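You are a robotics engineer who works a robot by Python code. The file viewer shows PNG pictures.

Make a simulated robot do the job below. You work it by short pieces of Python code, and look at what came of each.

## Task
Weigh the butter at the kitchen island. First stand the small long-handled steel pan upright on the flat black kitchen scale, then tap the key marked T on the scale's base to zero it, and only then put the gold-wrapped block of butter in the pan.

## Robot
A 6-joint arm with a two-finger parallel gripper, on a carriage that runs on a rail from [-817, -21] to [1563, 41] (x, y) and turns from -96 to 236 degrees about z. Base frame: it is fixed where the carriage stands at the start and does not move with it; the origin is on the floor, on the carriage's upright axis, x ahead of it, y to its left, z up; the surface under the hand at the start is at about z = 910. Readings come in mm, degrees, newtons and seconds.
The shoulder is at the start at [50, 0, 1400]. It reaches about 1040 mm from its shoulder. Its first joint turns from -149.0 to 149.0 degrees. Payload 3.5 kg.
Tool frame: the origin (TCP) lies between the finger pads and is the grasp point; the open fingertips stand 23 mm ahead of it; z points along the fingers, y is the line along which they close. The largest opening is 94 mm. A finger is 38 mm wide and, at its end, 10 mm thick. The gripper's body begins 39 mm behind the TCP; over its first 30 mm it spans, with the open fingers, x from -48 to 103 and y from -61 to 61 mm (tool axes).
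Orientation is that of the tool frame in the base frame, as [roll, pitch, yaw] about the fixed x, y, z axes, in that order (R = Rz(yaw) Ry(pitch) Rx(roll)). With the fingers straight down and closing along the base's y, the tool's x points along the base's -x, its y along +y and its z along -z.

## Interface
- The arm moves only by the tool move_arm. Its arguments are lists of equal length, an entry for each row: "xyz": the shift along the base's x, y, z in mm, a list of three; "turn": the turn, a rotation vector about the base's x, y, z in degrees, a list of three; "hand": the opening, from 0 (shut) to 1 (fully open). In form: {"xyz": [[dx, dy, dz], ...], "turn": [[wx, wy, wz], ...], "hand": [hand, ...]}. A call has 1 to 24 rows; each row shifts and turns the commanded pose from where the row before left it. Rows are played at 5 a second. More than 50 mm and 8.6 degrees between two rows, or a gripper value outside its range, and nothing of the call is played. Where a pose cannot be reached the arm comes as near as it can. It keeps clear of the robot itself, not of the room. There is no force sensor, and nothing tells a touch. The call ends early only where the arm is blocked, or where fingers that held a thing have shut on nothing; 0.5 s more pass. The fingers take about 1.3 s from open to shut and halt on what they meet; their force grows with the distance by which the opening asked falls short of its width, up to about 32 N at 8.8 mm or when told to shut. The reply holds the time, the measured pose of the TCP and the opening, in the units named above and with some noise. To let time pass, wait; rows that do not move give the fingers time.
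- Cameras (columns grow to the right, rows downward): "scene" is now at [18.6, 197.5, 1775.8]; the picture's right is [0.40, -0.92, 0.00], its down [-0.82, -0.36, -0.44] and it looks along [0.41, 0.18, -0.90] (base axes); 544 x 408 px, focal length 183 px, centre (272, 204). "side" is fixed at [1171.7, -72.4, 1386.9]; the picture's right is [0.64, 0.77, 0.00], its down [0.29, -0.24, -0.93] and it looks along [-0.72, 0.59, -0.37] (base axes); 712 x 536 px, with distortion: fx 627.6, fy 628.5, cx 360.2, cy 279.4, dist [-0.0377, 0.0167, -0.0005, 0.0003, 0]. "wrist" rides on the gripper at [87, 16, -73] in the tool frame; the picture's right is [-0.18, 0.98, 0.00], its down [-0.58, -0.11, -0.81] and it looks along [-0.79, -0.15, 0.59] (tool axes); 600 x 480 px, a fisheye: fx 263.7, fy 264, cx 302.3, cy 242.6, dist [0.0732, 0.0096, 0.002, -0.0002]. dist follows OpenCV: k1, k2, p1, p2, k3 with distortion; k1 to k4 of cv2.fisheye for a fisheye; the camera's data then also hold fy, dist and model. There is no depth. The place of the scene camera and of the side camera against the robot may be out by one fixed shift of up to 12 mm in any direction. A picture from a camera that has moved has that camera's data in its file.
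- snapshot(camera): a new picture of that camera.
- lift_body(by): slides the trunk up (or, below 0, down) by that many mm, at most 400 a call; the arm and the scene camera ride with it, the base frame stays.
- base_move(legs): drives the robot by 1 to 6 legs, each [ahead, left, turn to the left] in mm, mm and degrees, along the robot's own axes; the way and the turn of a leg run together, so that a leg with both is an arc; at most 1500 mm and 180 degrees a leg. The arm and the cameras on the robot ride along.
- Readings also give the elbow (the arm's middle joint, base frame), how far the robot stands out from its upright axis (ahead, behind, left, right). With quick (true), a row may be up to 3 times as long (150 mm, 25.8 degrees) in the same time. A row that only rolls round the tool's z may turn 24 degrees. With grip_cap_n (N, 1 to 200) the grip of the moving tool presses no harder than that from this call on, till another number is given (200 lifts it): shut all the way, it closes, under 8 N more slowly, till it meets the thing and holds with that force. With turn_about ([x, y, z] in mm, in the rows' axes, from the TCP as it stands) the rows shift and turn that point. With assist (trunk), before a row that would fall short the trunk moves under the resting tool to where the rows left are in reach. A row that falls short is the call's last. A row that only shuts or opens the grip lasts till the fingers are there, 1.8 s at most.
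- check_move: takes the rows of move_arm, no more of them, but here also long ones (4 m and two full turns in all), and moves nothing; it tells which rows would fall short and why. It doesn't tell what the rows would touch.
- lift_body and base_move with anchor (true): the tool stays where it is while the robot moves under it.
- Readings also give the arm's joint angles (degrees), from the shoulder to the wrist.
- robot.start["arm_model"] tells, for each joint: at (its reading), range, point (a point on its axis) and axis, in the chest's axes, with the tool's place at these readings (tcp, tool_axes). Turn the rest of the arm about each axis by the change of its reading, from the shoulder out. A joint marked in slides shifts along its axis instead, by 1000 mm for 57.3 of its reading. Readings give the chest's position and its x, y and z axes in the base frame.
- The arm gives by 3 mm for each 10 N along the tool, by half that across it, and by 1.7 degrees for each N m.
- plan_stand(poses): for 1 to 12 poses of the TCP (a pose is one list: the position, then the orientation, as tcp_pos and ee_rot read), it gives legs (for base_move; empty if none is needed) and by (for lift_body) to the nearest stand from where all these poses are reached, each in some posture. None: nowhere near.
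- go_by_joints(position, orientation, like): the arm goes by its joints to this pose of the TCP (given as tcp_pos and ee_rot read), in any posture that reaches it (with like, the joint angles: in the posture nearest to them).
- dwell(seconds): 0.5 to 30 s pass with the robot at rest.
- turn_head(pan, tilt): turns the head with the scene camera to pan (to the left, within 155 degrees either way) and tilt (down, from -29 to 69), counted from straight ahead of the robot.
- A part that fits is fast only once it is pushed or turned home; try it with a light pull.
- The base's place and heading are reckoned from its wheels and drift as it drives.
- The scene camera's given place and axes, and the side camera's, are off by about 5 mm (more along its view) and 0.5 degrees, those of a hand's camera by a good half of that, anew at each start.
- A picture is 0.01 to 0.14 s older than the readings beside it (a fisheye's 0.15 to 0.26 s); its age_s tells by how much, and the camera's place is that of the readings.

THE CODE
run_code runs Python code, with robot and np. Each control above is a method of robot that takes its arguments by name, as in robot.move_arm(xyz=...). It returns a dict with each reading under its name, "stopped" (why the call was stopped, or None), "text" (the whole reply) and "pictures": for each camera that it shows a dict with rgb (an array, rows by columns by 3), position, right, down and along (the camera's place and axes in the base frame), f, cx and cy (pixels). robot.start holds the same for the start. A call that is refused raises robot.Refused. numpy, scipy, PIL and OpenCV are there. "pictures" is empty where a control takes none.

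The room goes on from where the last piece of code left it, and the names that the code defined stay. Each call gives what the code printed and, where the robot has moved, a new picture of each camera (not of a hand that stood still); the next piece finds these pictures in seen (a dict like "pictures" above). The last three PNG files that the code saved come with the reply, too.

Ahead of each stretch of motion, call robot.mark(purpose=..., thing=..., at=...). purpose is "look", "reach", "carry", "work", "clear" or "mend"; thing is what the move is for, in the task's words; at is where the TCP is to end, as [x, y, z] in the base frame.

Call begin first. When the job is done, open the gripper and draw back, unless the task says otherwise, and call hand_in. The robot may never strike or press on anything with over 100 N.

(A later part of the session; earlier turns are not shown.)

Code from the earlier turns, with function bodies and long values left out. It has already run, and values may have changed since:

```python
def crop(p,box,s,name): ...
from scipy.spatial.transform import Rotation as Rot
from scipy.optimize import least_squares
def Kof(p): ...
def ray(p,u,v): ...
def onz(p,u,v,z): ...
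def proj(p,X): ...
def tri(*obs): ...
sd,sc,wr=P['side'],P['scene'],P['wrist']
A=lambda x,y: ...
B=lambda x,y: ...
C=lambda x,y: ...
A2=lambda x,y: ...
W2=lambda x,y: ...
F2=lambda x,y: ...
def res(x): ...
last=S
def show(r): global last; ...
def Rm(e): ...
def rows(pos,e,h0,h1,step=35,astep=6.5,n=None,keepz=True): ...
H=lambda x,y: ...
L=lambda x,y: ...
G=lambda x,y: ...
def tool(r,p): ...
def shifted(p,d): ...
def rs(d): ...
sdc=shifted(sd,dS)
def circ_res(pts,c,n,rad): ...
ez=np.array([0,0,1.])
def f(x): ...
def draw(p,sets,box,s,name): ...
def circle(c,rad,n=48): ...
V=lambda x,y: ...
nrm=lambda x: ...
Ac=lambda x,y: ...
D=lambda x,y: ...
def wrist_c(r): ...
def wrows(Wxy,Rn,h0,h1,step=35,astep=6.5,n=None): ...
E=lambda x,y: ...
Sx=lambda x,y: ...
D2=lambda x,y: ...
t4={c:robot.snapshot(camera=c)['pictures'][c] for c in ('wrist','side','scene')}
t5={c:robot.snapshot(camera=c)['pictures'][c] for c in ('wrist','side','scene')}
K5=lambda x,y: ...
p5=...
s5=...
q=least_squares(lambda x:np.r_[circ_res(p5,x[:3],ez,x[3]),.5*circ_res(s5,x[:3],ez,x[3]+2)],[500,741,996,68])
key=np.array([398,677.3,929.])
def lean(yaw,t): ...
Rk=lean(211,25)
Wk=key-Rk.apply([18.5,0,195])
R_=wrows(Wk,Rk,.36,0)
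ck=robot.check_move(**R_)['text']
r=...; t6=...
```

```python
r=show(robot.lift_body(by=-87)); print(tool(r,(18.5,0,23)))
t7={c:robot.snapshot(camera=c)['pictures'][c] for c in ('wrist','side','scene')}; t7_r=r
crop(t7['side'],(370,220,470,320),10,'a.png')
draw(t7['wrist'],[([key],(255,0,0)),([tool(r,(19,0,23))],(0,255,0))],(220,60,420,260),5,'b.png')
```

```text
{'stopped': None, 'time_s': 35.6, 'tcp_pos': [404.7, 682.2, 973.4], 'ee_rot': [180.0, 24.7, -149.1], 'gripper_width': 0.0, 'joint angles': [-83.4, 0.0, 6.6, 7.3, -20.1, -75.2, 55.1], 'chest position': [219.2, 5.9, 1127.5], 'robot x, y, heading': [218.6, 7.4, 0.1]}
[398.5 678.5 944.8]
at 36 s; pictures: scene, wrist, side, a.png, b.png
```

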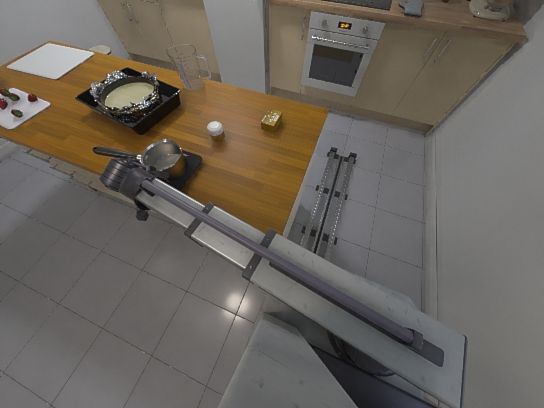

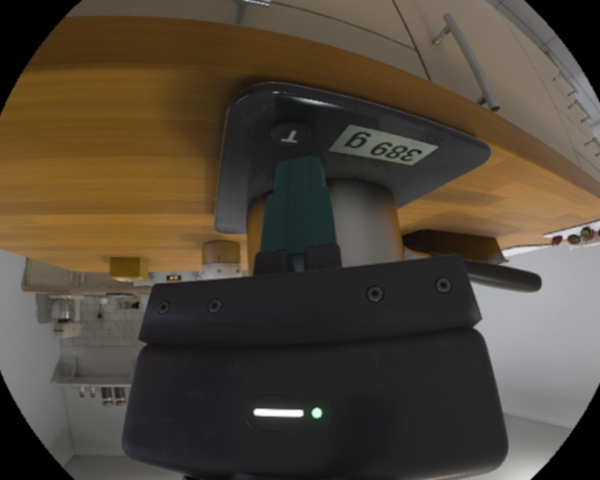

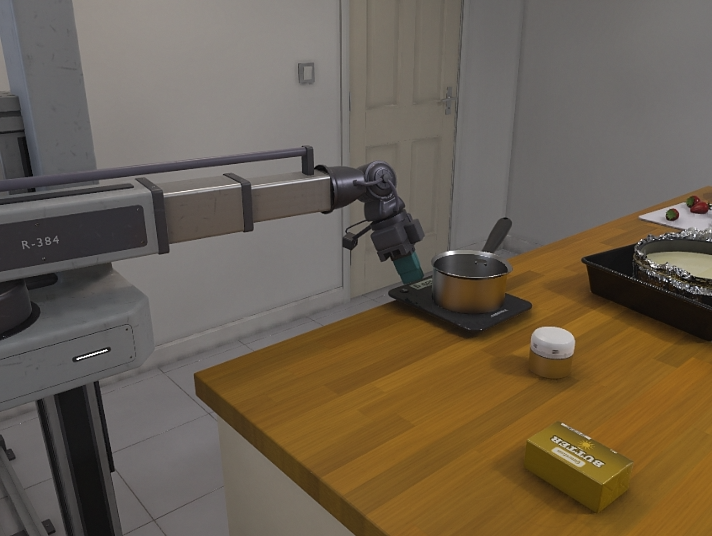

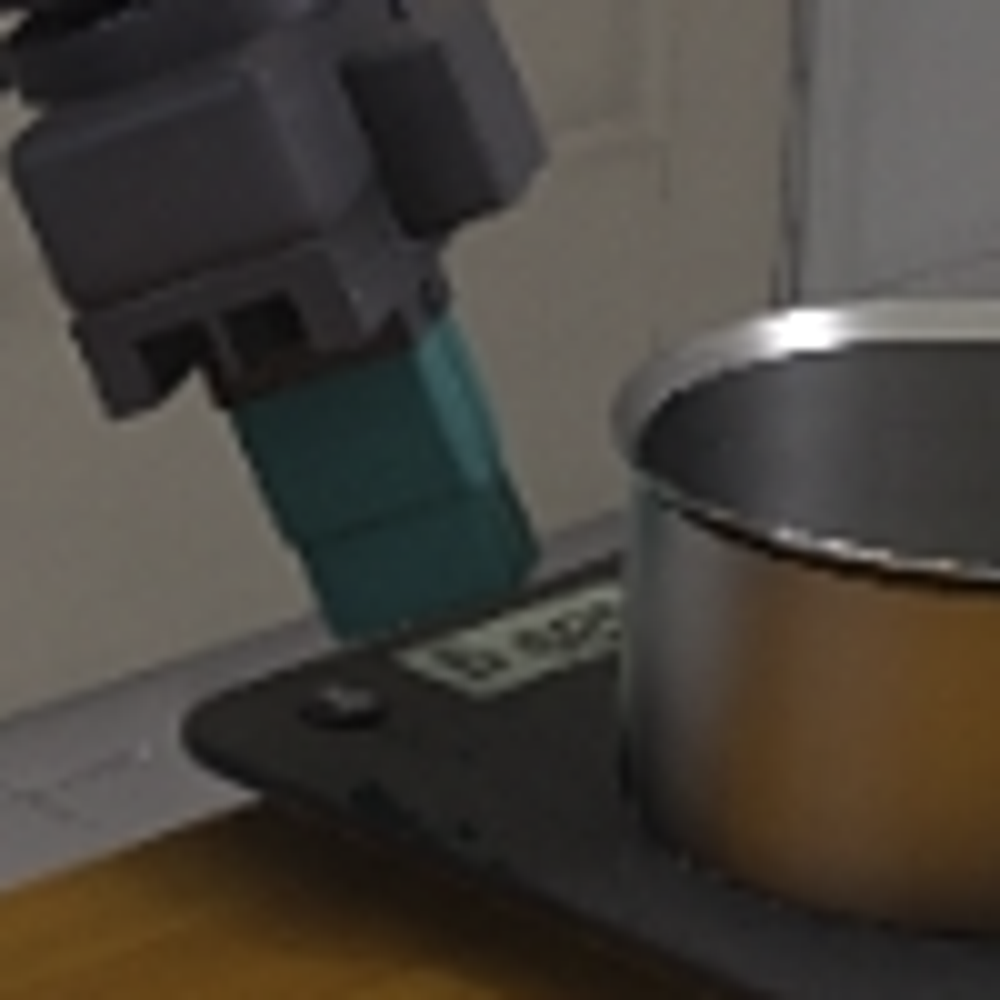

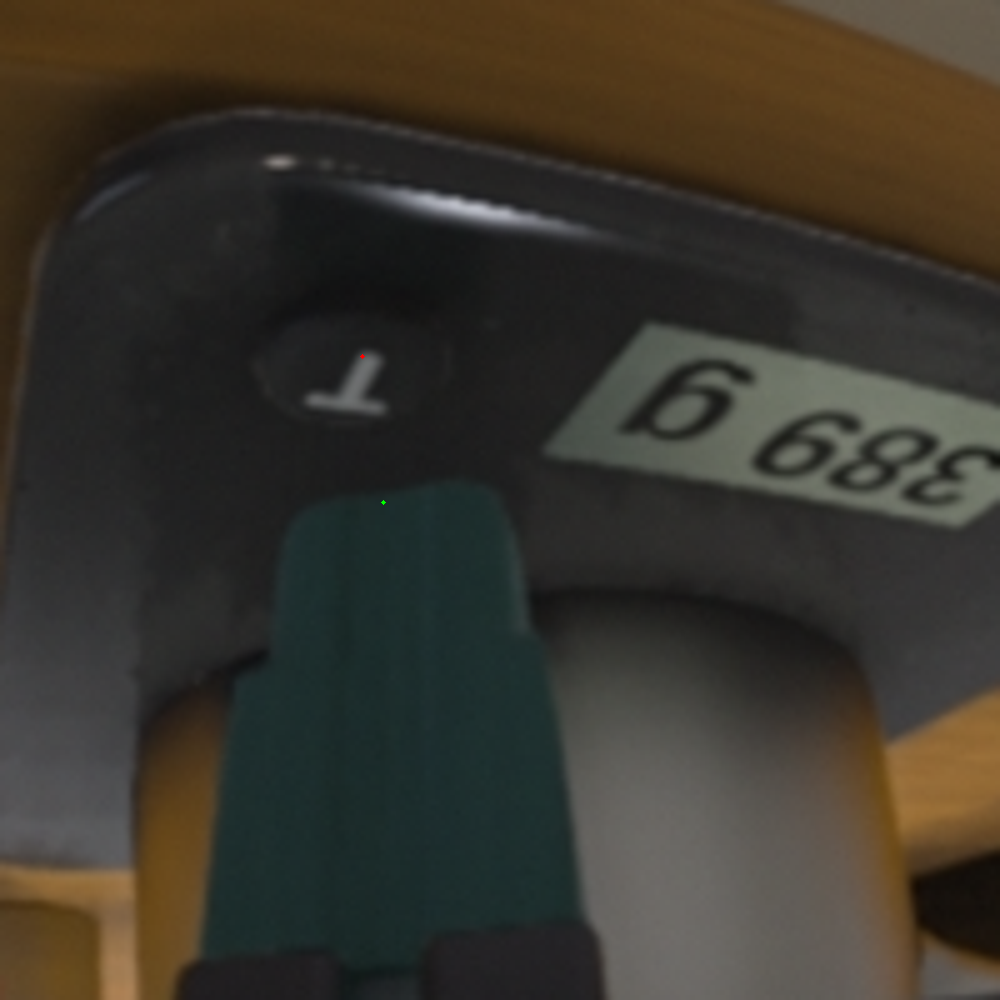

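```python
robot.mark(purpose='work',thing='key marked T',at=[404.5,681.5,955.5])
r=show(robot.lift_body(by=-16)); print(tool(r,(18.5,0,23)))
t8={c:robot.snapshot(camera=c)['pictures'][c] for c in ('wrist',)}; t8_r=r
draw(t8['wrist'],[],(220,60,470,260),4,'a.png')
```

```text
{'stopped': None, 'time_s': 36.4, 'tcp_pos': [406.1, 680.5, 956.6], 'ee_rot': [179.9, 24.8, -149.1], 'gripper_width': 0.0, 'joint angles': [-83.4, 0.0, 6.6, 7.3, -20.1, -75.1, 55.2], 'chest position': [219.2, 4.2, 1113.0], 'robot x, y, heading': [218.6, 7.4, 0.1]}
[399.9 676.9 928. ]
at 36 s; pictures: scene, wrist, side, a.png
```

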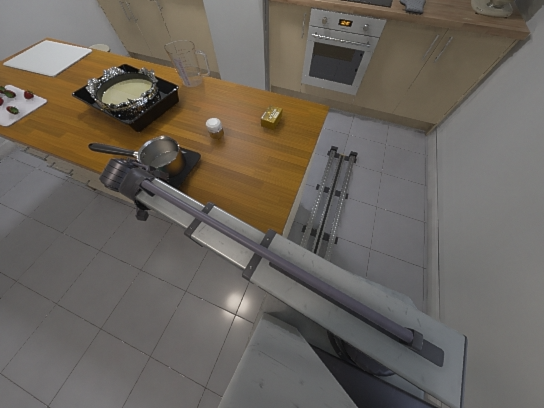

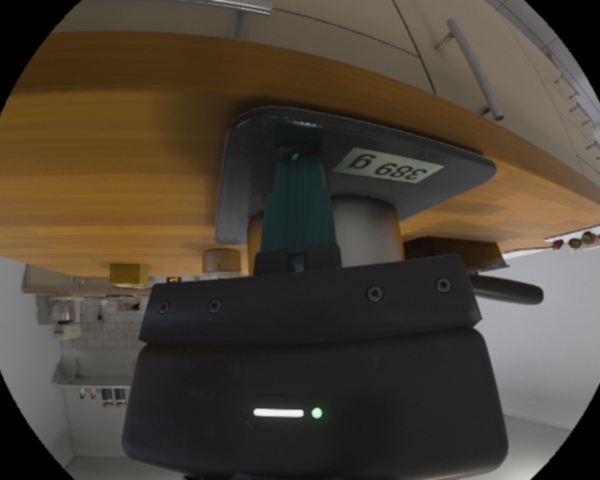

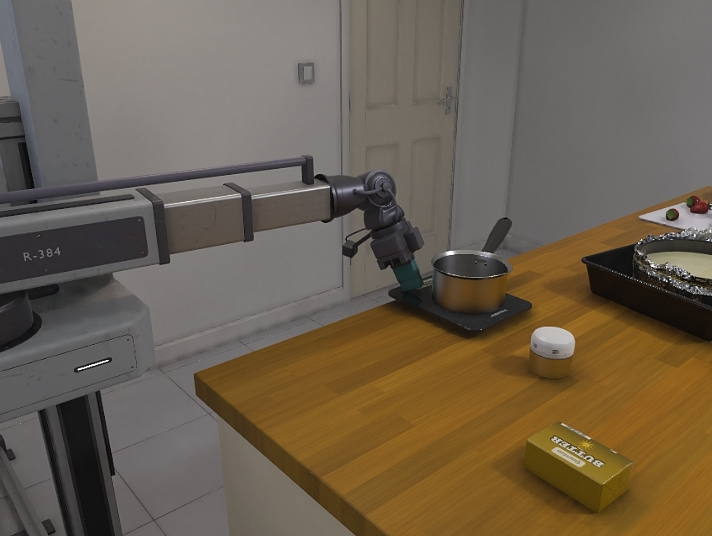

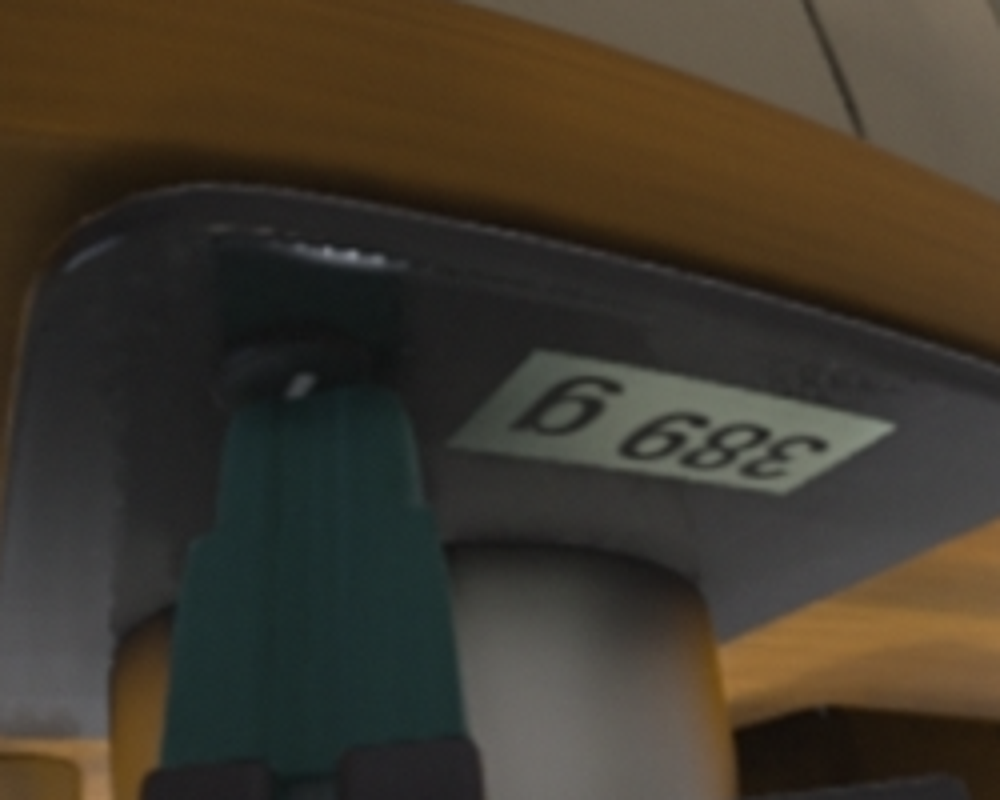

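```python
K6=lambda x,y:(t6['wrist'],200+x/5-.5,y/5-.5)
K7=lambda x,y:(t7['wrist'],220+x/5-.5,60+y/5-.5)
K8=lambda x,y:(t8['wrist'],220+x/4-.5,60+y/4-.5)
o5=[K5(310,116),K5(380,185),K5(526,10),K5(286,205)]
o6=[K6(632,87),K6(562,233),K6(920,344),K6(427,100)]
o7=[K7(648,321),K7(543,454),K7(961,529),K7(375,351)]
o8=[K8(535,349),K8(447,444),K8(785,495),K8(311,375)]
for o in (o5,o6,o7,o8):
    d=np.array([onz(*k,926.5) for k in o[:3]]); print(d.ravel(),[onz(*o[3],926.5+h)[:2]-d[0,:2] for h in (0,1,2,3,4)])
im=np.mean([robot.snapshot(camera='wrist')['pictures']['wrist']['rgb'].astype(float) for _ in range(6)],0)
crop({'rgb':np.clip(im*2.8,0,255).astype(np.uint8)},(250,115,350,185),10,'a.png')
crop({'rgb':np.clip(t7['wrist']['rgb']*3.2,0,255).astype(np.uint8)},(250,95,350,165),10,'b.png')
crop({'rgb':im.astype(np.uint8)},(220,60,470,260),3,'c.png')
```

```text
[384.5 695.4 926.5 409.9 696.  926.5 407.8 758.4 926.5] [array([  8.1, -27.4]), array([  8.4, -26.4]), array([  8.6, -25.5]), array([  8.9, -24.5]), array([  9.2, -23.6])]
[385.4 701.  926.5 409.9 701.9 926.5 408.5 762.  926.5] [array([ 10.1, -23.5]), array([  9.5, -23.8]), array([  8.9, -24. ]), array([  8.3, -24.2]), array([  7.8, -24.5])]
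[388.2 702.6 926.5 413.  703.7 926.5 411.6 765.2 926.5] [array([ 12. , -23.1]), array([ 10.7, -23.6]), array([  9.4, -24.1]), array([  8.2, -24.6]), array([  6.9, -25.2])]
[383.7 700.4 926.5 406.6 701.4 926.5 406.2 760.2 926.5] [array([ 11.6, -21.5]), array([ 10.1, -22.1]), array([  8.5, -22.8]), array([  7. , -23.4]), array([  5.5, -24.1])]
at 36 s; pictures: a.png, b.png, c.png
```

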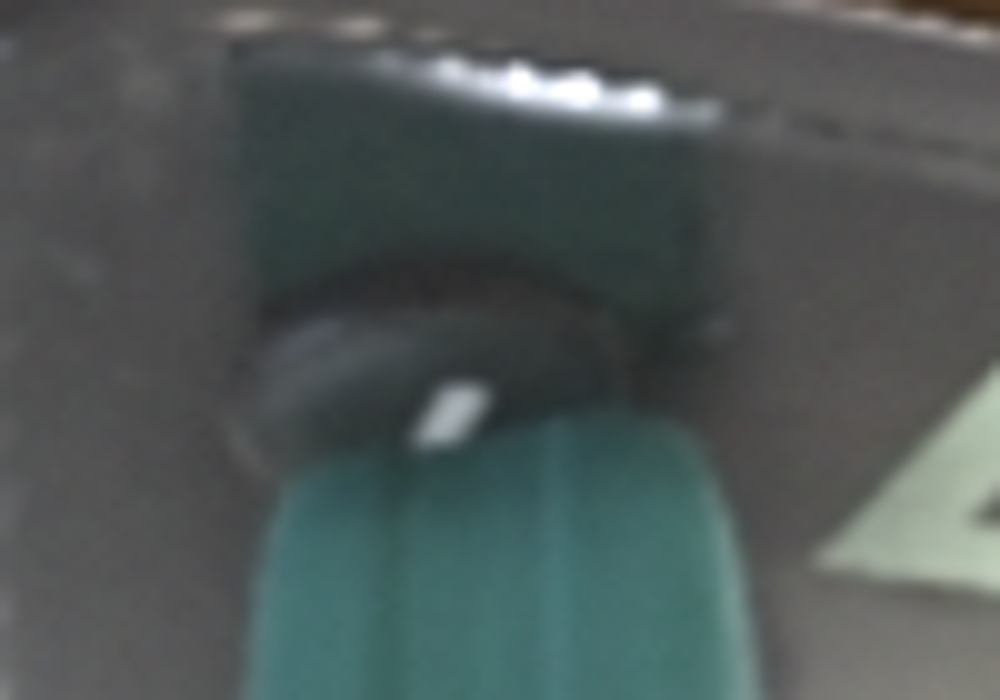

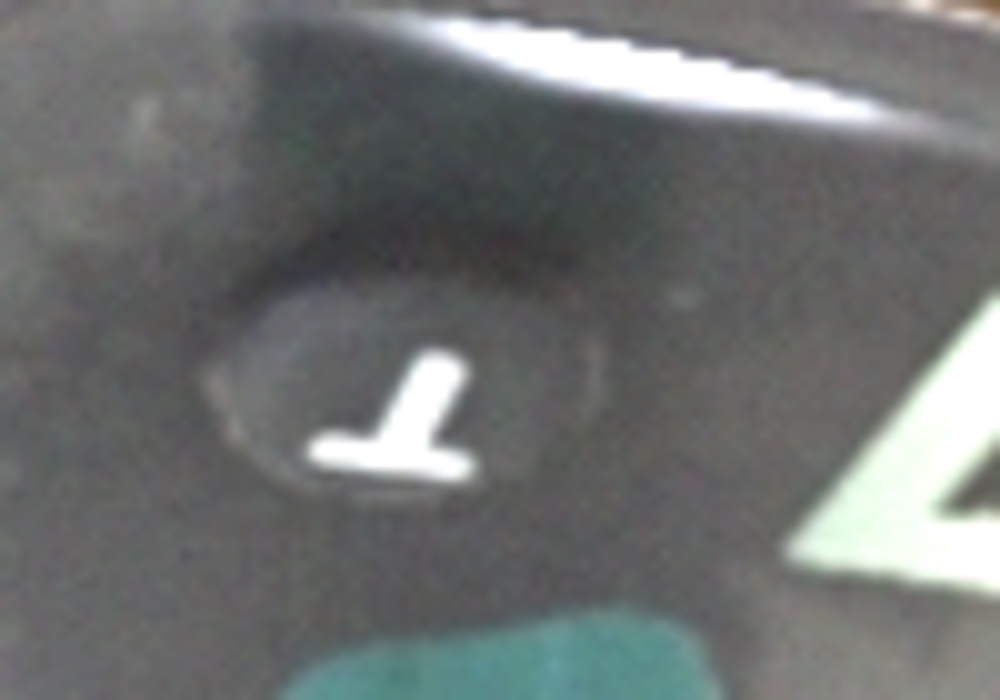

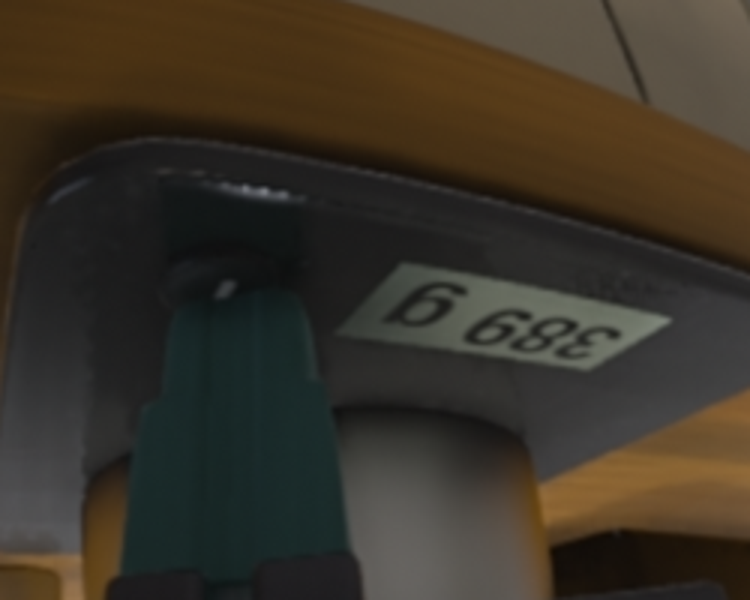

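```python
robot.mark(purpose='work',thing='key marked T',at=[405,681,953.5])
r=show(robot.lift_body(by=-3)); print(tool(r,(18.5,0,23)))
t9={c:robot.snapshot(camera=c)['pictures'][c] for c in ('wrist',)}
crop({'rgb':np.clip(t9['wrist']['rgb']*2.8,0,255).astype(np.uint8)},(250,115,350,185),10,'a.png')
```

```text
{'stopped': 'the arm was blocked; the commanded pose is now the measured one', 'time_s': 37.5, 'tcp_pos': [405.9, 680.2, 956.4], 'ee_rot': [179.4, 25.4, -149.2], 'gripper_width': 0.0, 'joint angles': [-83.5, 0.0, 6.6, 7.3, -20.4, -74.6, 55.4], 'chest position': [219.1, 3.3, 1110.9], 'robot x, y, heading': [218.6, 7.4, 0.1]}
[399.9 676.9 927.7]
at 38 s; pictures: scene, wrist, side, a.png
```

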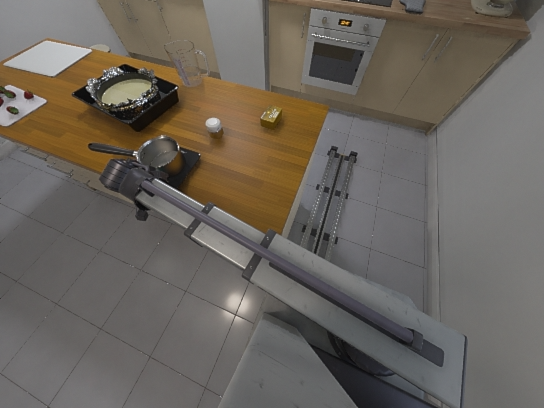

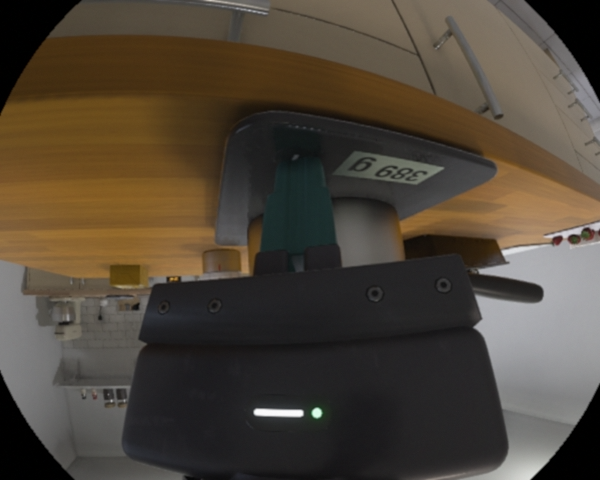

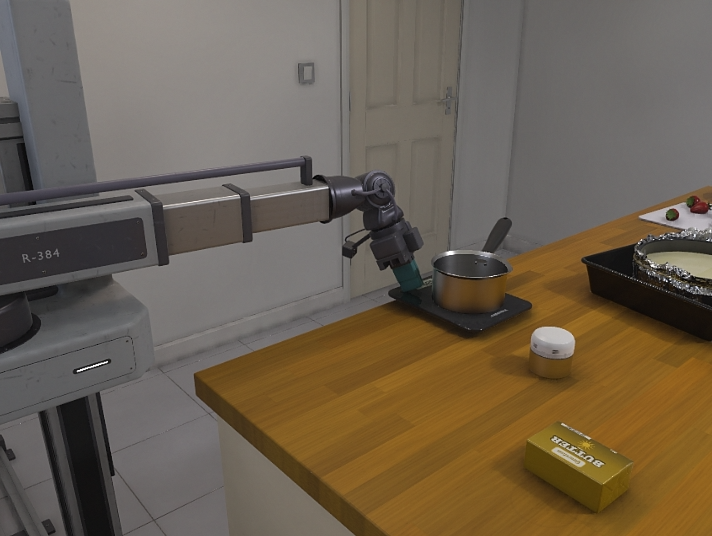

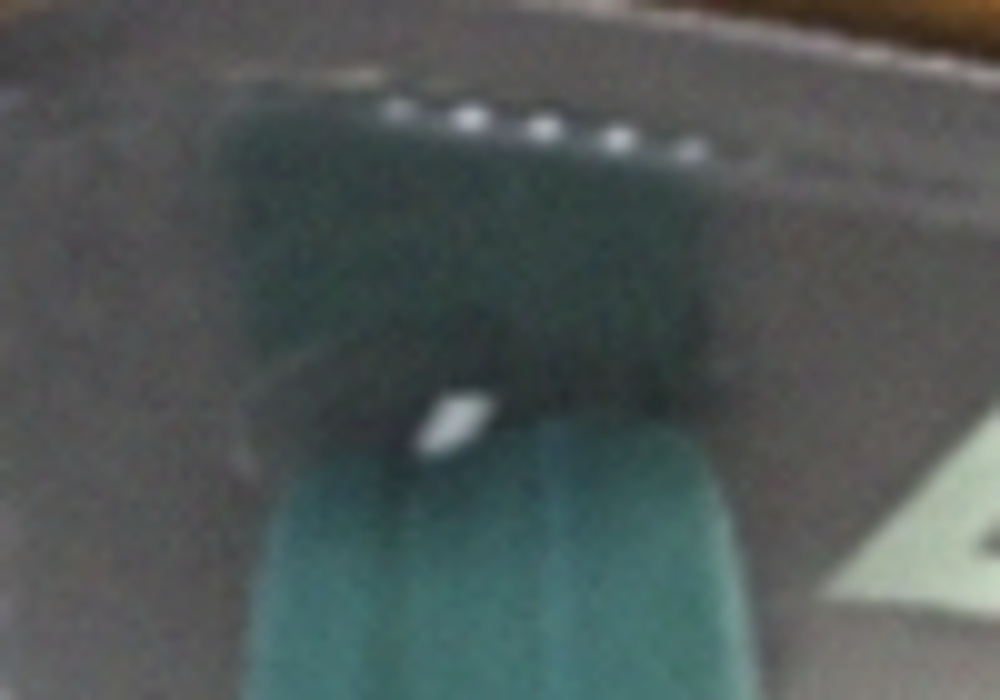

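```python
robot.mark(purpose='clear',thing='key marked T',at=[405,681,1050])
r=show(robot.lift_body(by=95)); print(tool(r,(18.5,0,23)))
```

```text
{'stopped': None, 'time_s': 39.2, 'tcp_pos': [405.2, 684.1, 1049.7], 'ee_rot': [179.6, 25.1, -149.2], 'gripper_width': 0.0, 'joint angles': [-83.4, 0.0, 6.6, 7.3, -20.2, -74.7, 55.3], 'chest position': [218.9, 5.9, 1205.7], 'robot x, y, heading': [218.6, 7.4, 0.1]}
[ 399.1  680.7 1021. ]
at 39 s; pictures: scene, wrist, side
```

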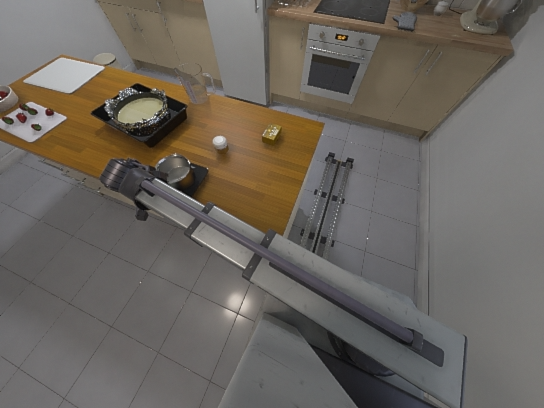

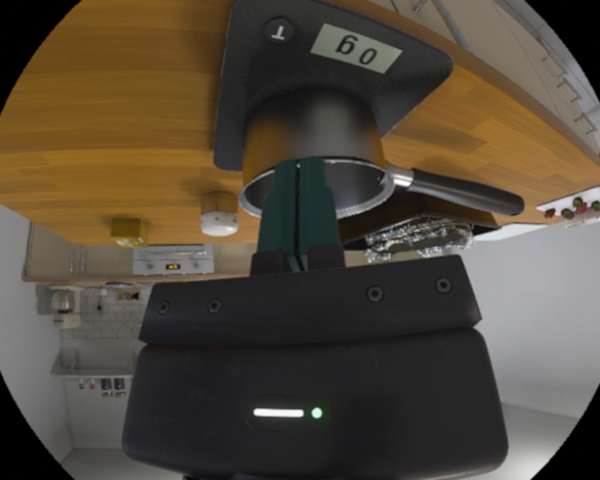

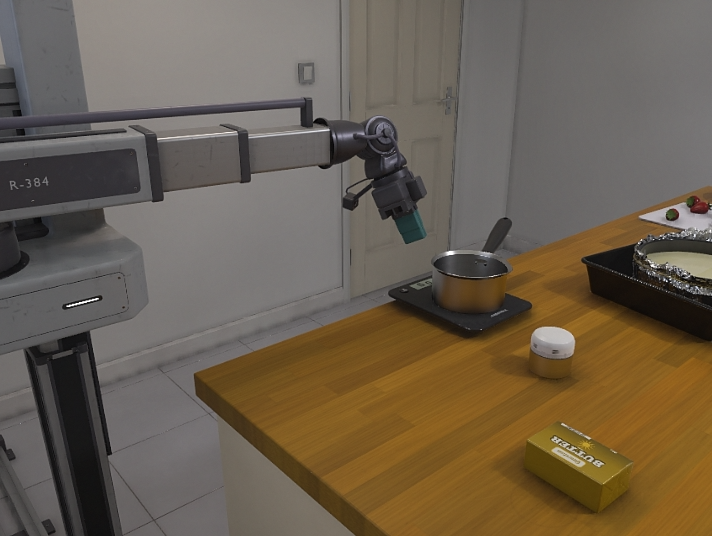

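```python
A2c=lambda x,y:(sdc,)+A2(x,y)[1:]
bb=np.array([onz(*A2c(*q),910) for q in [(145,405),(590,680),(772,535)]]);print(bb)
tp=np.array([tri(A2c(*a),W2(*w))[0] for a,w in [((165,238),(246,356)),((348,125),(520,334)),((802,370),(494,643)),((616,508),(262,665))]]);print(tp,tp.mean(0))
bc=((bb[0]+bb[2])/2+tp.mean(0))/2; print(bc)
R_=wrows(bc,lean(179.2,0),0,1,step=40)
ck=robot.check_move(**R_)['text'];print(ck,len(R_['hand']))
if ck.startswith('every row'):
    robot.mark(purpose='reach',thing='gold-wrapped block of butter',at=[float(bc[0]),float(bc[1]),950])
    r=show(robot.move_arm(**R_))
    b1={c:robot.snapshot(camera=c)['pictures'][c] for c in ('wrist','side','scene')}; b1_r=r
    crop(b1['wrist'],(180,0,420,240),4,'a.png')
    crop(b1['side'],(490,280,680,530),4,'b.png')
```

```text
[[839.8 453.3 910. ]
 [936.2 452.2 910. ]
 [937.5 511.7 910. ]]
[[837.8 455.9 946.5]
 [839.1 514.9 947.1]
 [936.9 512.7 947.1]
 [935.2 454.  946.9]] [887.3 484.4 946.9]
[888.  483.4 928.4]
every row is in reach 20
{'stopped': None, 'time_s': 43.6, 'tcp_pos': [888.7, 483.2, 1033.3], 'ee_rot': [-179.8, -0.1, 179.2], 'gripper_width': 91.4, 'joint angles': [-37.6, 0.0, 10.6, 11.3, -0.2, -90.1, 38.4], 'chest position': [219.0, 5.8, 1206.0], 'robot x, y, heading': [218.6, 7.4, 0.1]}
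at 44 s; pictures: scene, wrist, side, a.png, b.png
```

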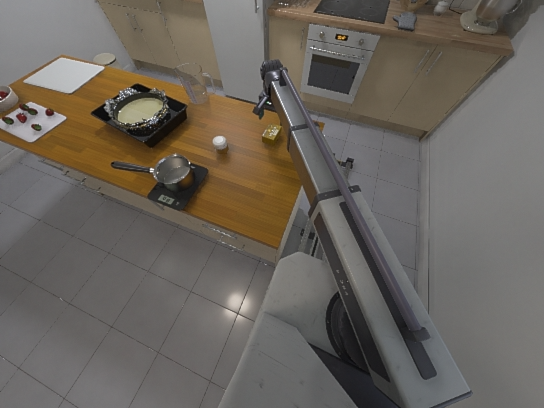

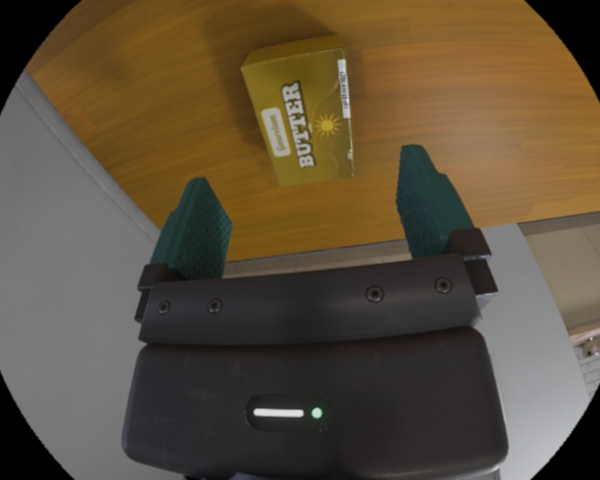

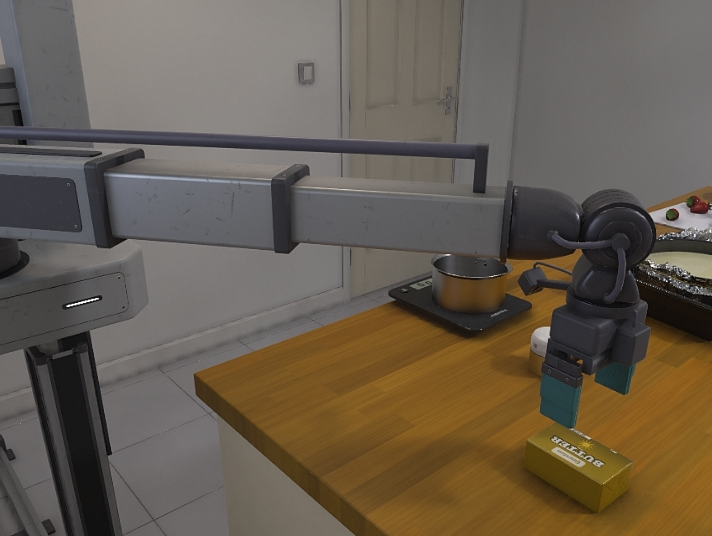

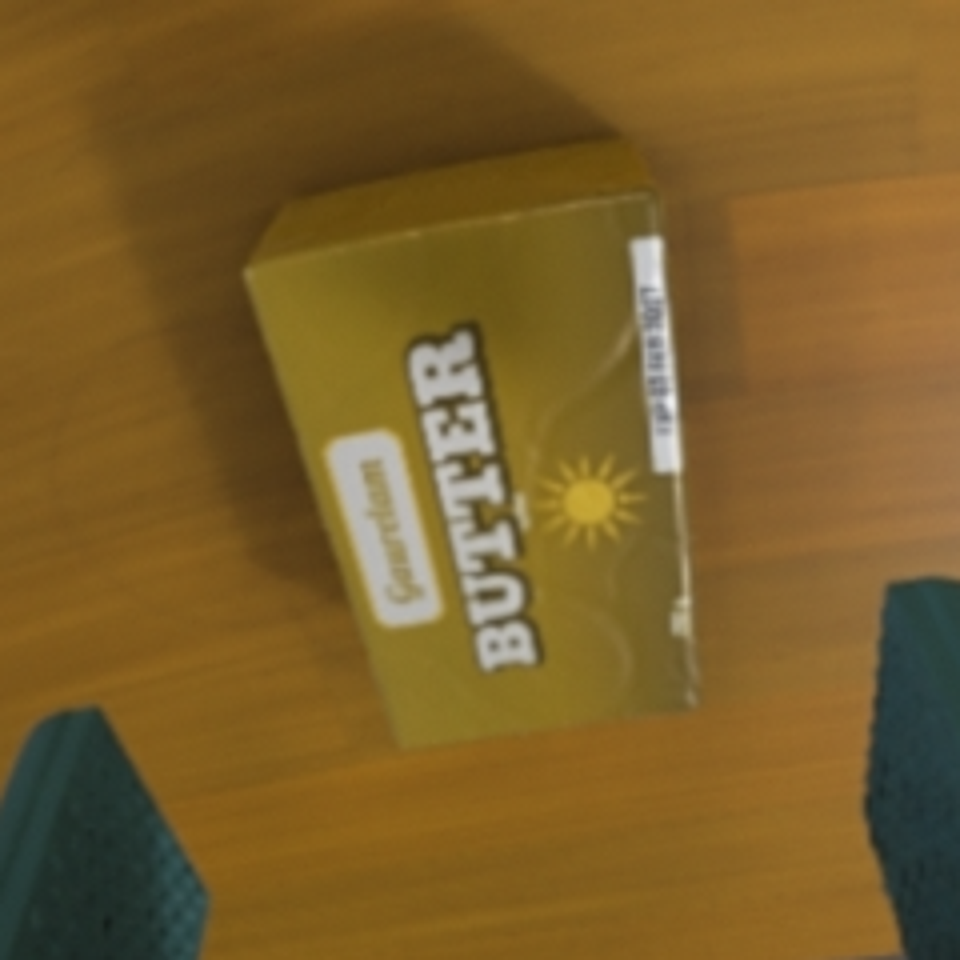

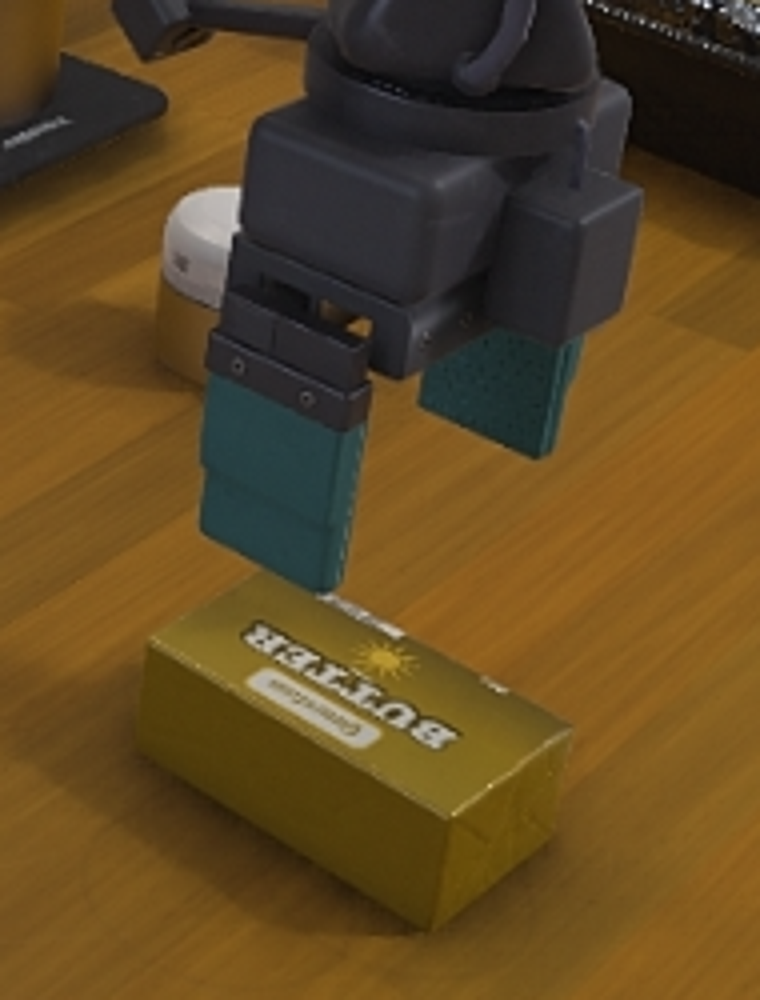

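```python
Wb=lambda x,y:(b1['wrist'],180+x/4-.5,y/4-.5)
Sb=lambda x,y:(sd,490+x/4-.5,280+y/4-.5)
for a,w in [((165,238),(243,271)),((348,125),(659,190)),((802,370),(702,707)),((616,508),(401,750)),((517,268),(590,501)),((145,405),(288,201))]:
    print(tri(A2c(*a),Wb(*w)))
print(np.mean([onz(*Wb(*w),947.5) for w in [(243,271),(659,190),(702,707),(401,750)]],0))
for p,px in [((-19,-57,23),(318,595)),((19,-57,23),(200,531)),((-19,47,23),(539,461)),((19,47,23),(419,403))]:
    print(p,px,(proj(sdc,tool(b1_r,p))[0]+.5-[490,280])*4)
```

```text
(array([840.1, 455.1, 948. ]), array([1.3, 1.3]))
(array([840.6, 514.7, 947.7]), array([1.8, 1.8]))
(array([937.3, 513.6, 947.1]), array([1.7, 1.7]))
(array([936.4, 453.2, 947.8]), array([1.9, 1.9]))
(array([888.5, 498.1, 948.7]), array([1.6, 1.6]))
(array([839.7, 455.8, 908.5]), array([1.2, 1.2]))
[890.2 485.1 947.5]
(-19, -57, 23) (318, 595) [329.6 601.9]
(19, -57, 23) (200, 531) [203.4 534.4]
(-19, 47, 23) (539, 461) [549.9 460. ]
(19, 47, 23) (419, 403) [426.6 403.7]
at 44 s; pictures: none, as the robot has not moved
```

```python
r=show(robot.lift_body(by=947.5-last['tcp_pos'][2]))
if not r['stopped']:
    r=show(robot.move_arm(xyz=[[0,0,0]],turn=[[0,0,0]],hand=[0],grip_cap_n=15))
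    b2={c:robot.snapshot(camera=c)['pictures'][c] for c in ('wrist','side')}; b2_r=r
    robot.mark(purpose='carry',thing='gold-wrapped block of butter',at=[501,737,967])
    if 52<r['gripper_width']<64: r=show(robot.lift_body(by=112))
    b3={c:robot.snapshot(camera=c)['pictures'][c] for c in ('wrist','side','scene')}; b3_r=r
    crop(b3['wrist'],(170,40,430,300),4,'a.png')
    crop(t6['wrist'],(220,60,420,230),5,'b.png')
```

```text
{'stopped': None, 'time_s': 45.2, 'tcp_pos': [888.1, 482.5, 949.0], 'ee_rot': [-179.8, 0.1, 179.4], 'gripper_width': 91.4, 'joint angles': [-37.7, 0.0, 10.6, 11.3, -0.2, -90.1, 38.4], 'chest position': [219.5, 4.8, 1120.2], 'robot x, y, heading': [218.6, 7.4, 0.1]}
{'stopped': None, 'time_s': 47.4, 'tcp_pos': [889.0, 483.6, 947.8], 'ee_rot': [-179.8, 0.1, 179.2], 'gripper_width': 61.8, 'joint angles': [-37.7, 0.0, 10.6, 11.3, -0.2, -90.1, 38.4], 'chest position': [218.8, 5.4, 1119.3], 'robot x, y, heading': [218.6, 7.4, 0.1]}
{'stopped': None, 'time_s': 49.3, 'tcp_pos': [888.5, 483.5, 1060.4], 'ee_rot': [-179.7, 0.0, 179.2], 'gripper_width': 61.8, 'joint angles': [-37.7, 0.0, 10.6, 11.3, -0.2, -90.1, 38.4], 'chest position': [218.9, 6.6, 1232.5], 'robot x, y, heading': [218.6, 7.4, 0.1]}
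at 49 s; pictures: scene, wrist, side, a.png, b.png
```

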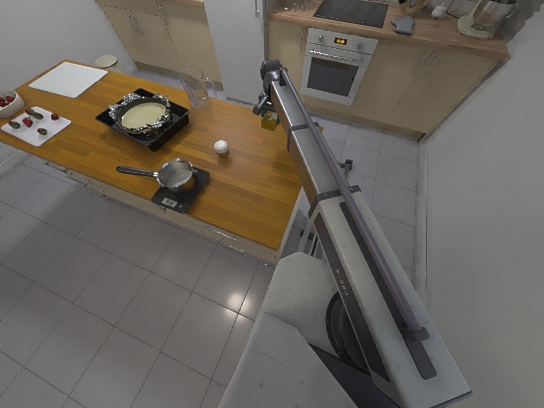

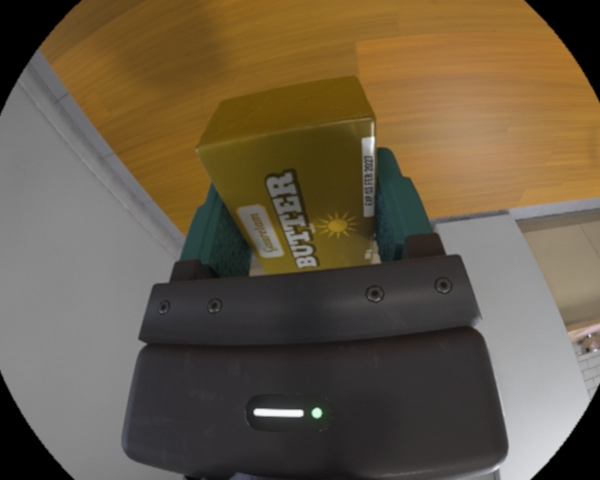

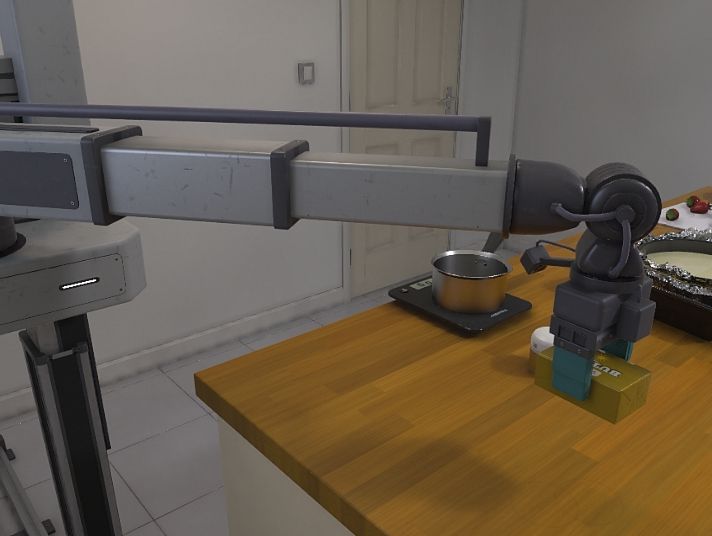

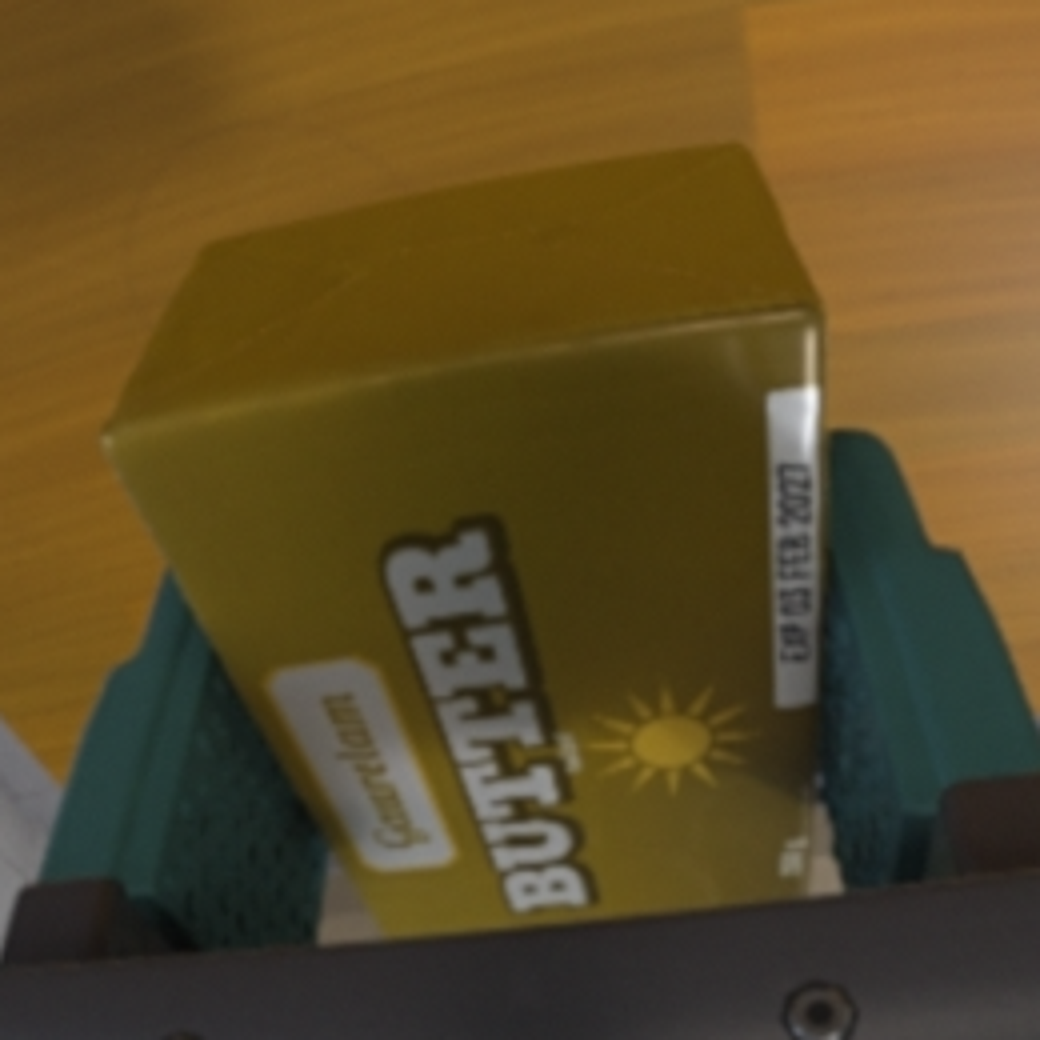

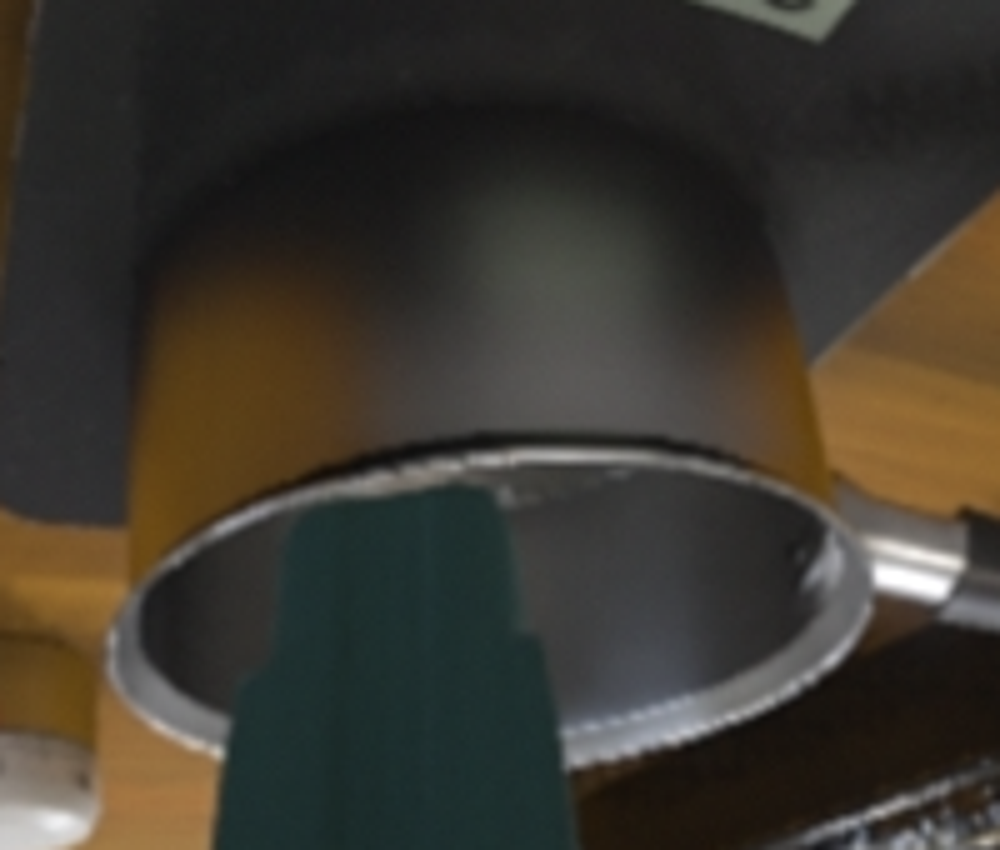

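```python
p6=[(t6['wrist'],220+x/5-.5,60+y/5-.5) for x,y in [(104,655),(135,580),(230,510),(380,462),(560,442),(700,460),(820,508),(874,590),(830,668),(720,730),(600,767),(200,755),(135,715)]]
for z in (994,997,1000):
  for nm,pp in (('t5',p5),('t6',p6),('side',s5)):
    q=least_squares(lambda x:circ_res(pp,np.array([x[0],x[1],z]),ez,x[2]),[500,741,68]);print(z,nm,q.x,np.abs(q.fun).max())
q=least_squares(lambda x:np.r_[circ_res(p5,x[:3],ez,x[3]),circ_res(p6,x[:3],ez,x[3]),.5*circ_res(s5,x[:3],ez,x[3])],[500,741,996,68]);print(q.x)
tgt=(q.x[:2]+np.array([499.5,738]))/2;print(tgt)
R_=wrows(tgt,lean(179.2,0),0,0,step=35)
ck=robot.check_move(**R_)['text'];print(ck,len(R_['hand']))
if ck.startswith('every row'):
    r=show(robot.move_arm(**R_))
    b4={c:robot.snapshot(camera=c)['pictures'][c] for c in ('wrist','side','scene')}; b4_r=r
    crop(b4['wrist'],(150,0,450,240),4,'a.png')
    crop(b4['side'],(410,190,540,325),8,'b.png')
```

```text
994 t5 [505.3 729.4  75.3] 0.984413610424042
994 t6 [506.6 742.5  73.3] 3.4413743402966617
994 side [497.3 743.8  73.3] 3.921750070420103
997 t5 [503.9 732.3  73.5] 0.9602858255529867
997 t6 [500.2 739.2  71. ] 3.333380261532298
997 side [502.5 737.6  72.7] 3.8914153527065736
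1000 t5 [502.4 735.2  71.6] 0.936158040546772
1000 t6 [493.7 736.   68.7] 3.225387073431591
1000 side [507.7 731.3  72.1] 3.8610759852609817
[500.3 735.5 998.3  71.1]
[499.9 736.7]
every row is in reach 18
{'stopped': None, 'time_s': 54.0, 'tcp_pos': [499.3, 736.5, 1060.3], 'ee_rot': [179.9, -0.1, 179.2], 'gripper_width': 61.8, 'joint angles': [-72.5, 0.0, 10.2, 10.7, 0.1, -89.9, 73.3], 'chest position': [218.8, 6.6, 1233.0], 'robot x, y, heading': [218.6, 7.4, 0.1]}
at 54 s; pictures: scene, wrist, side, a.png, b.png
```

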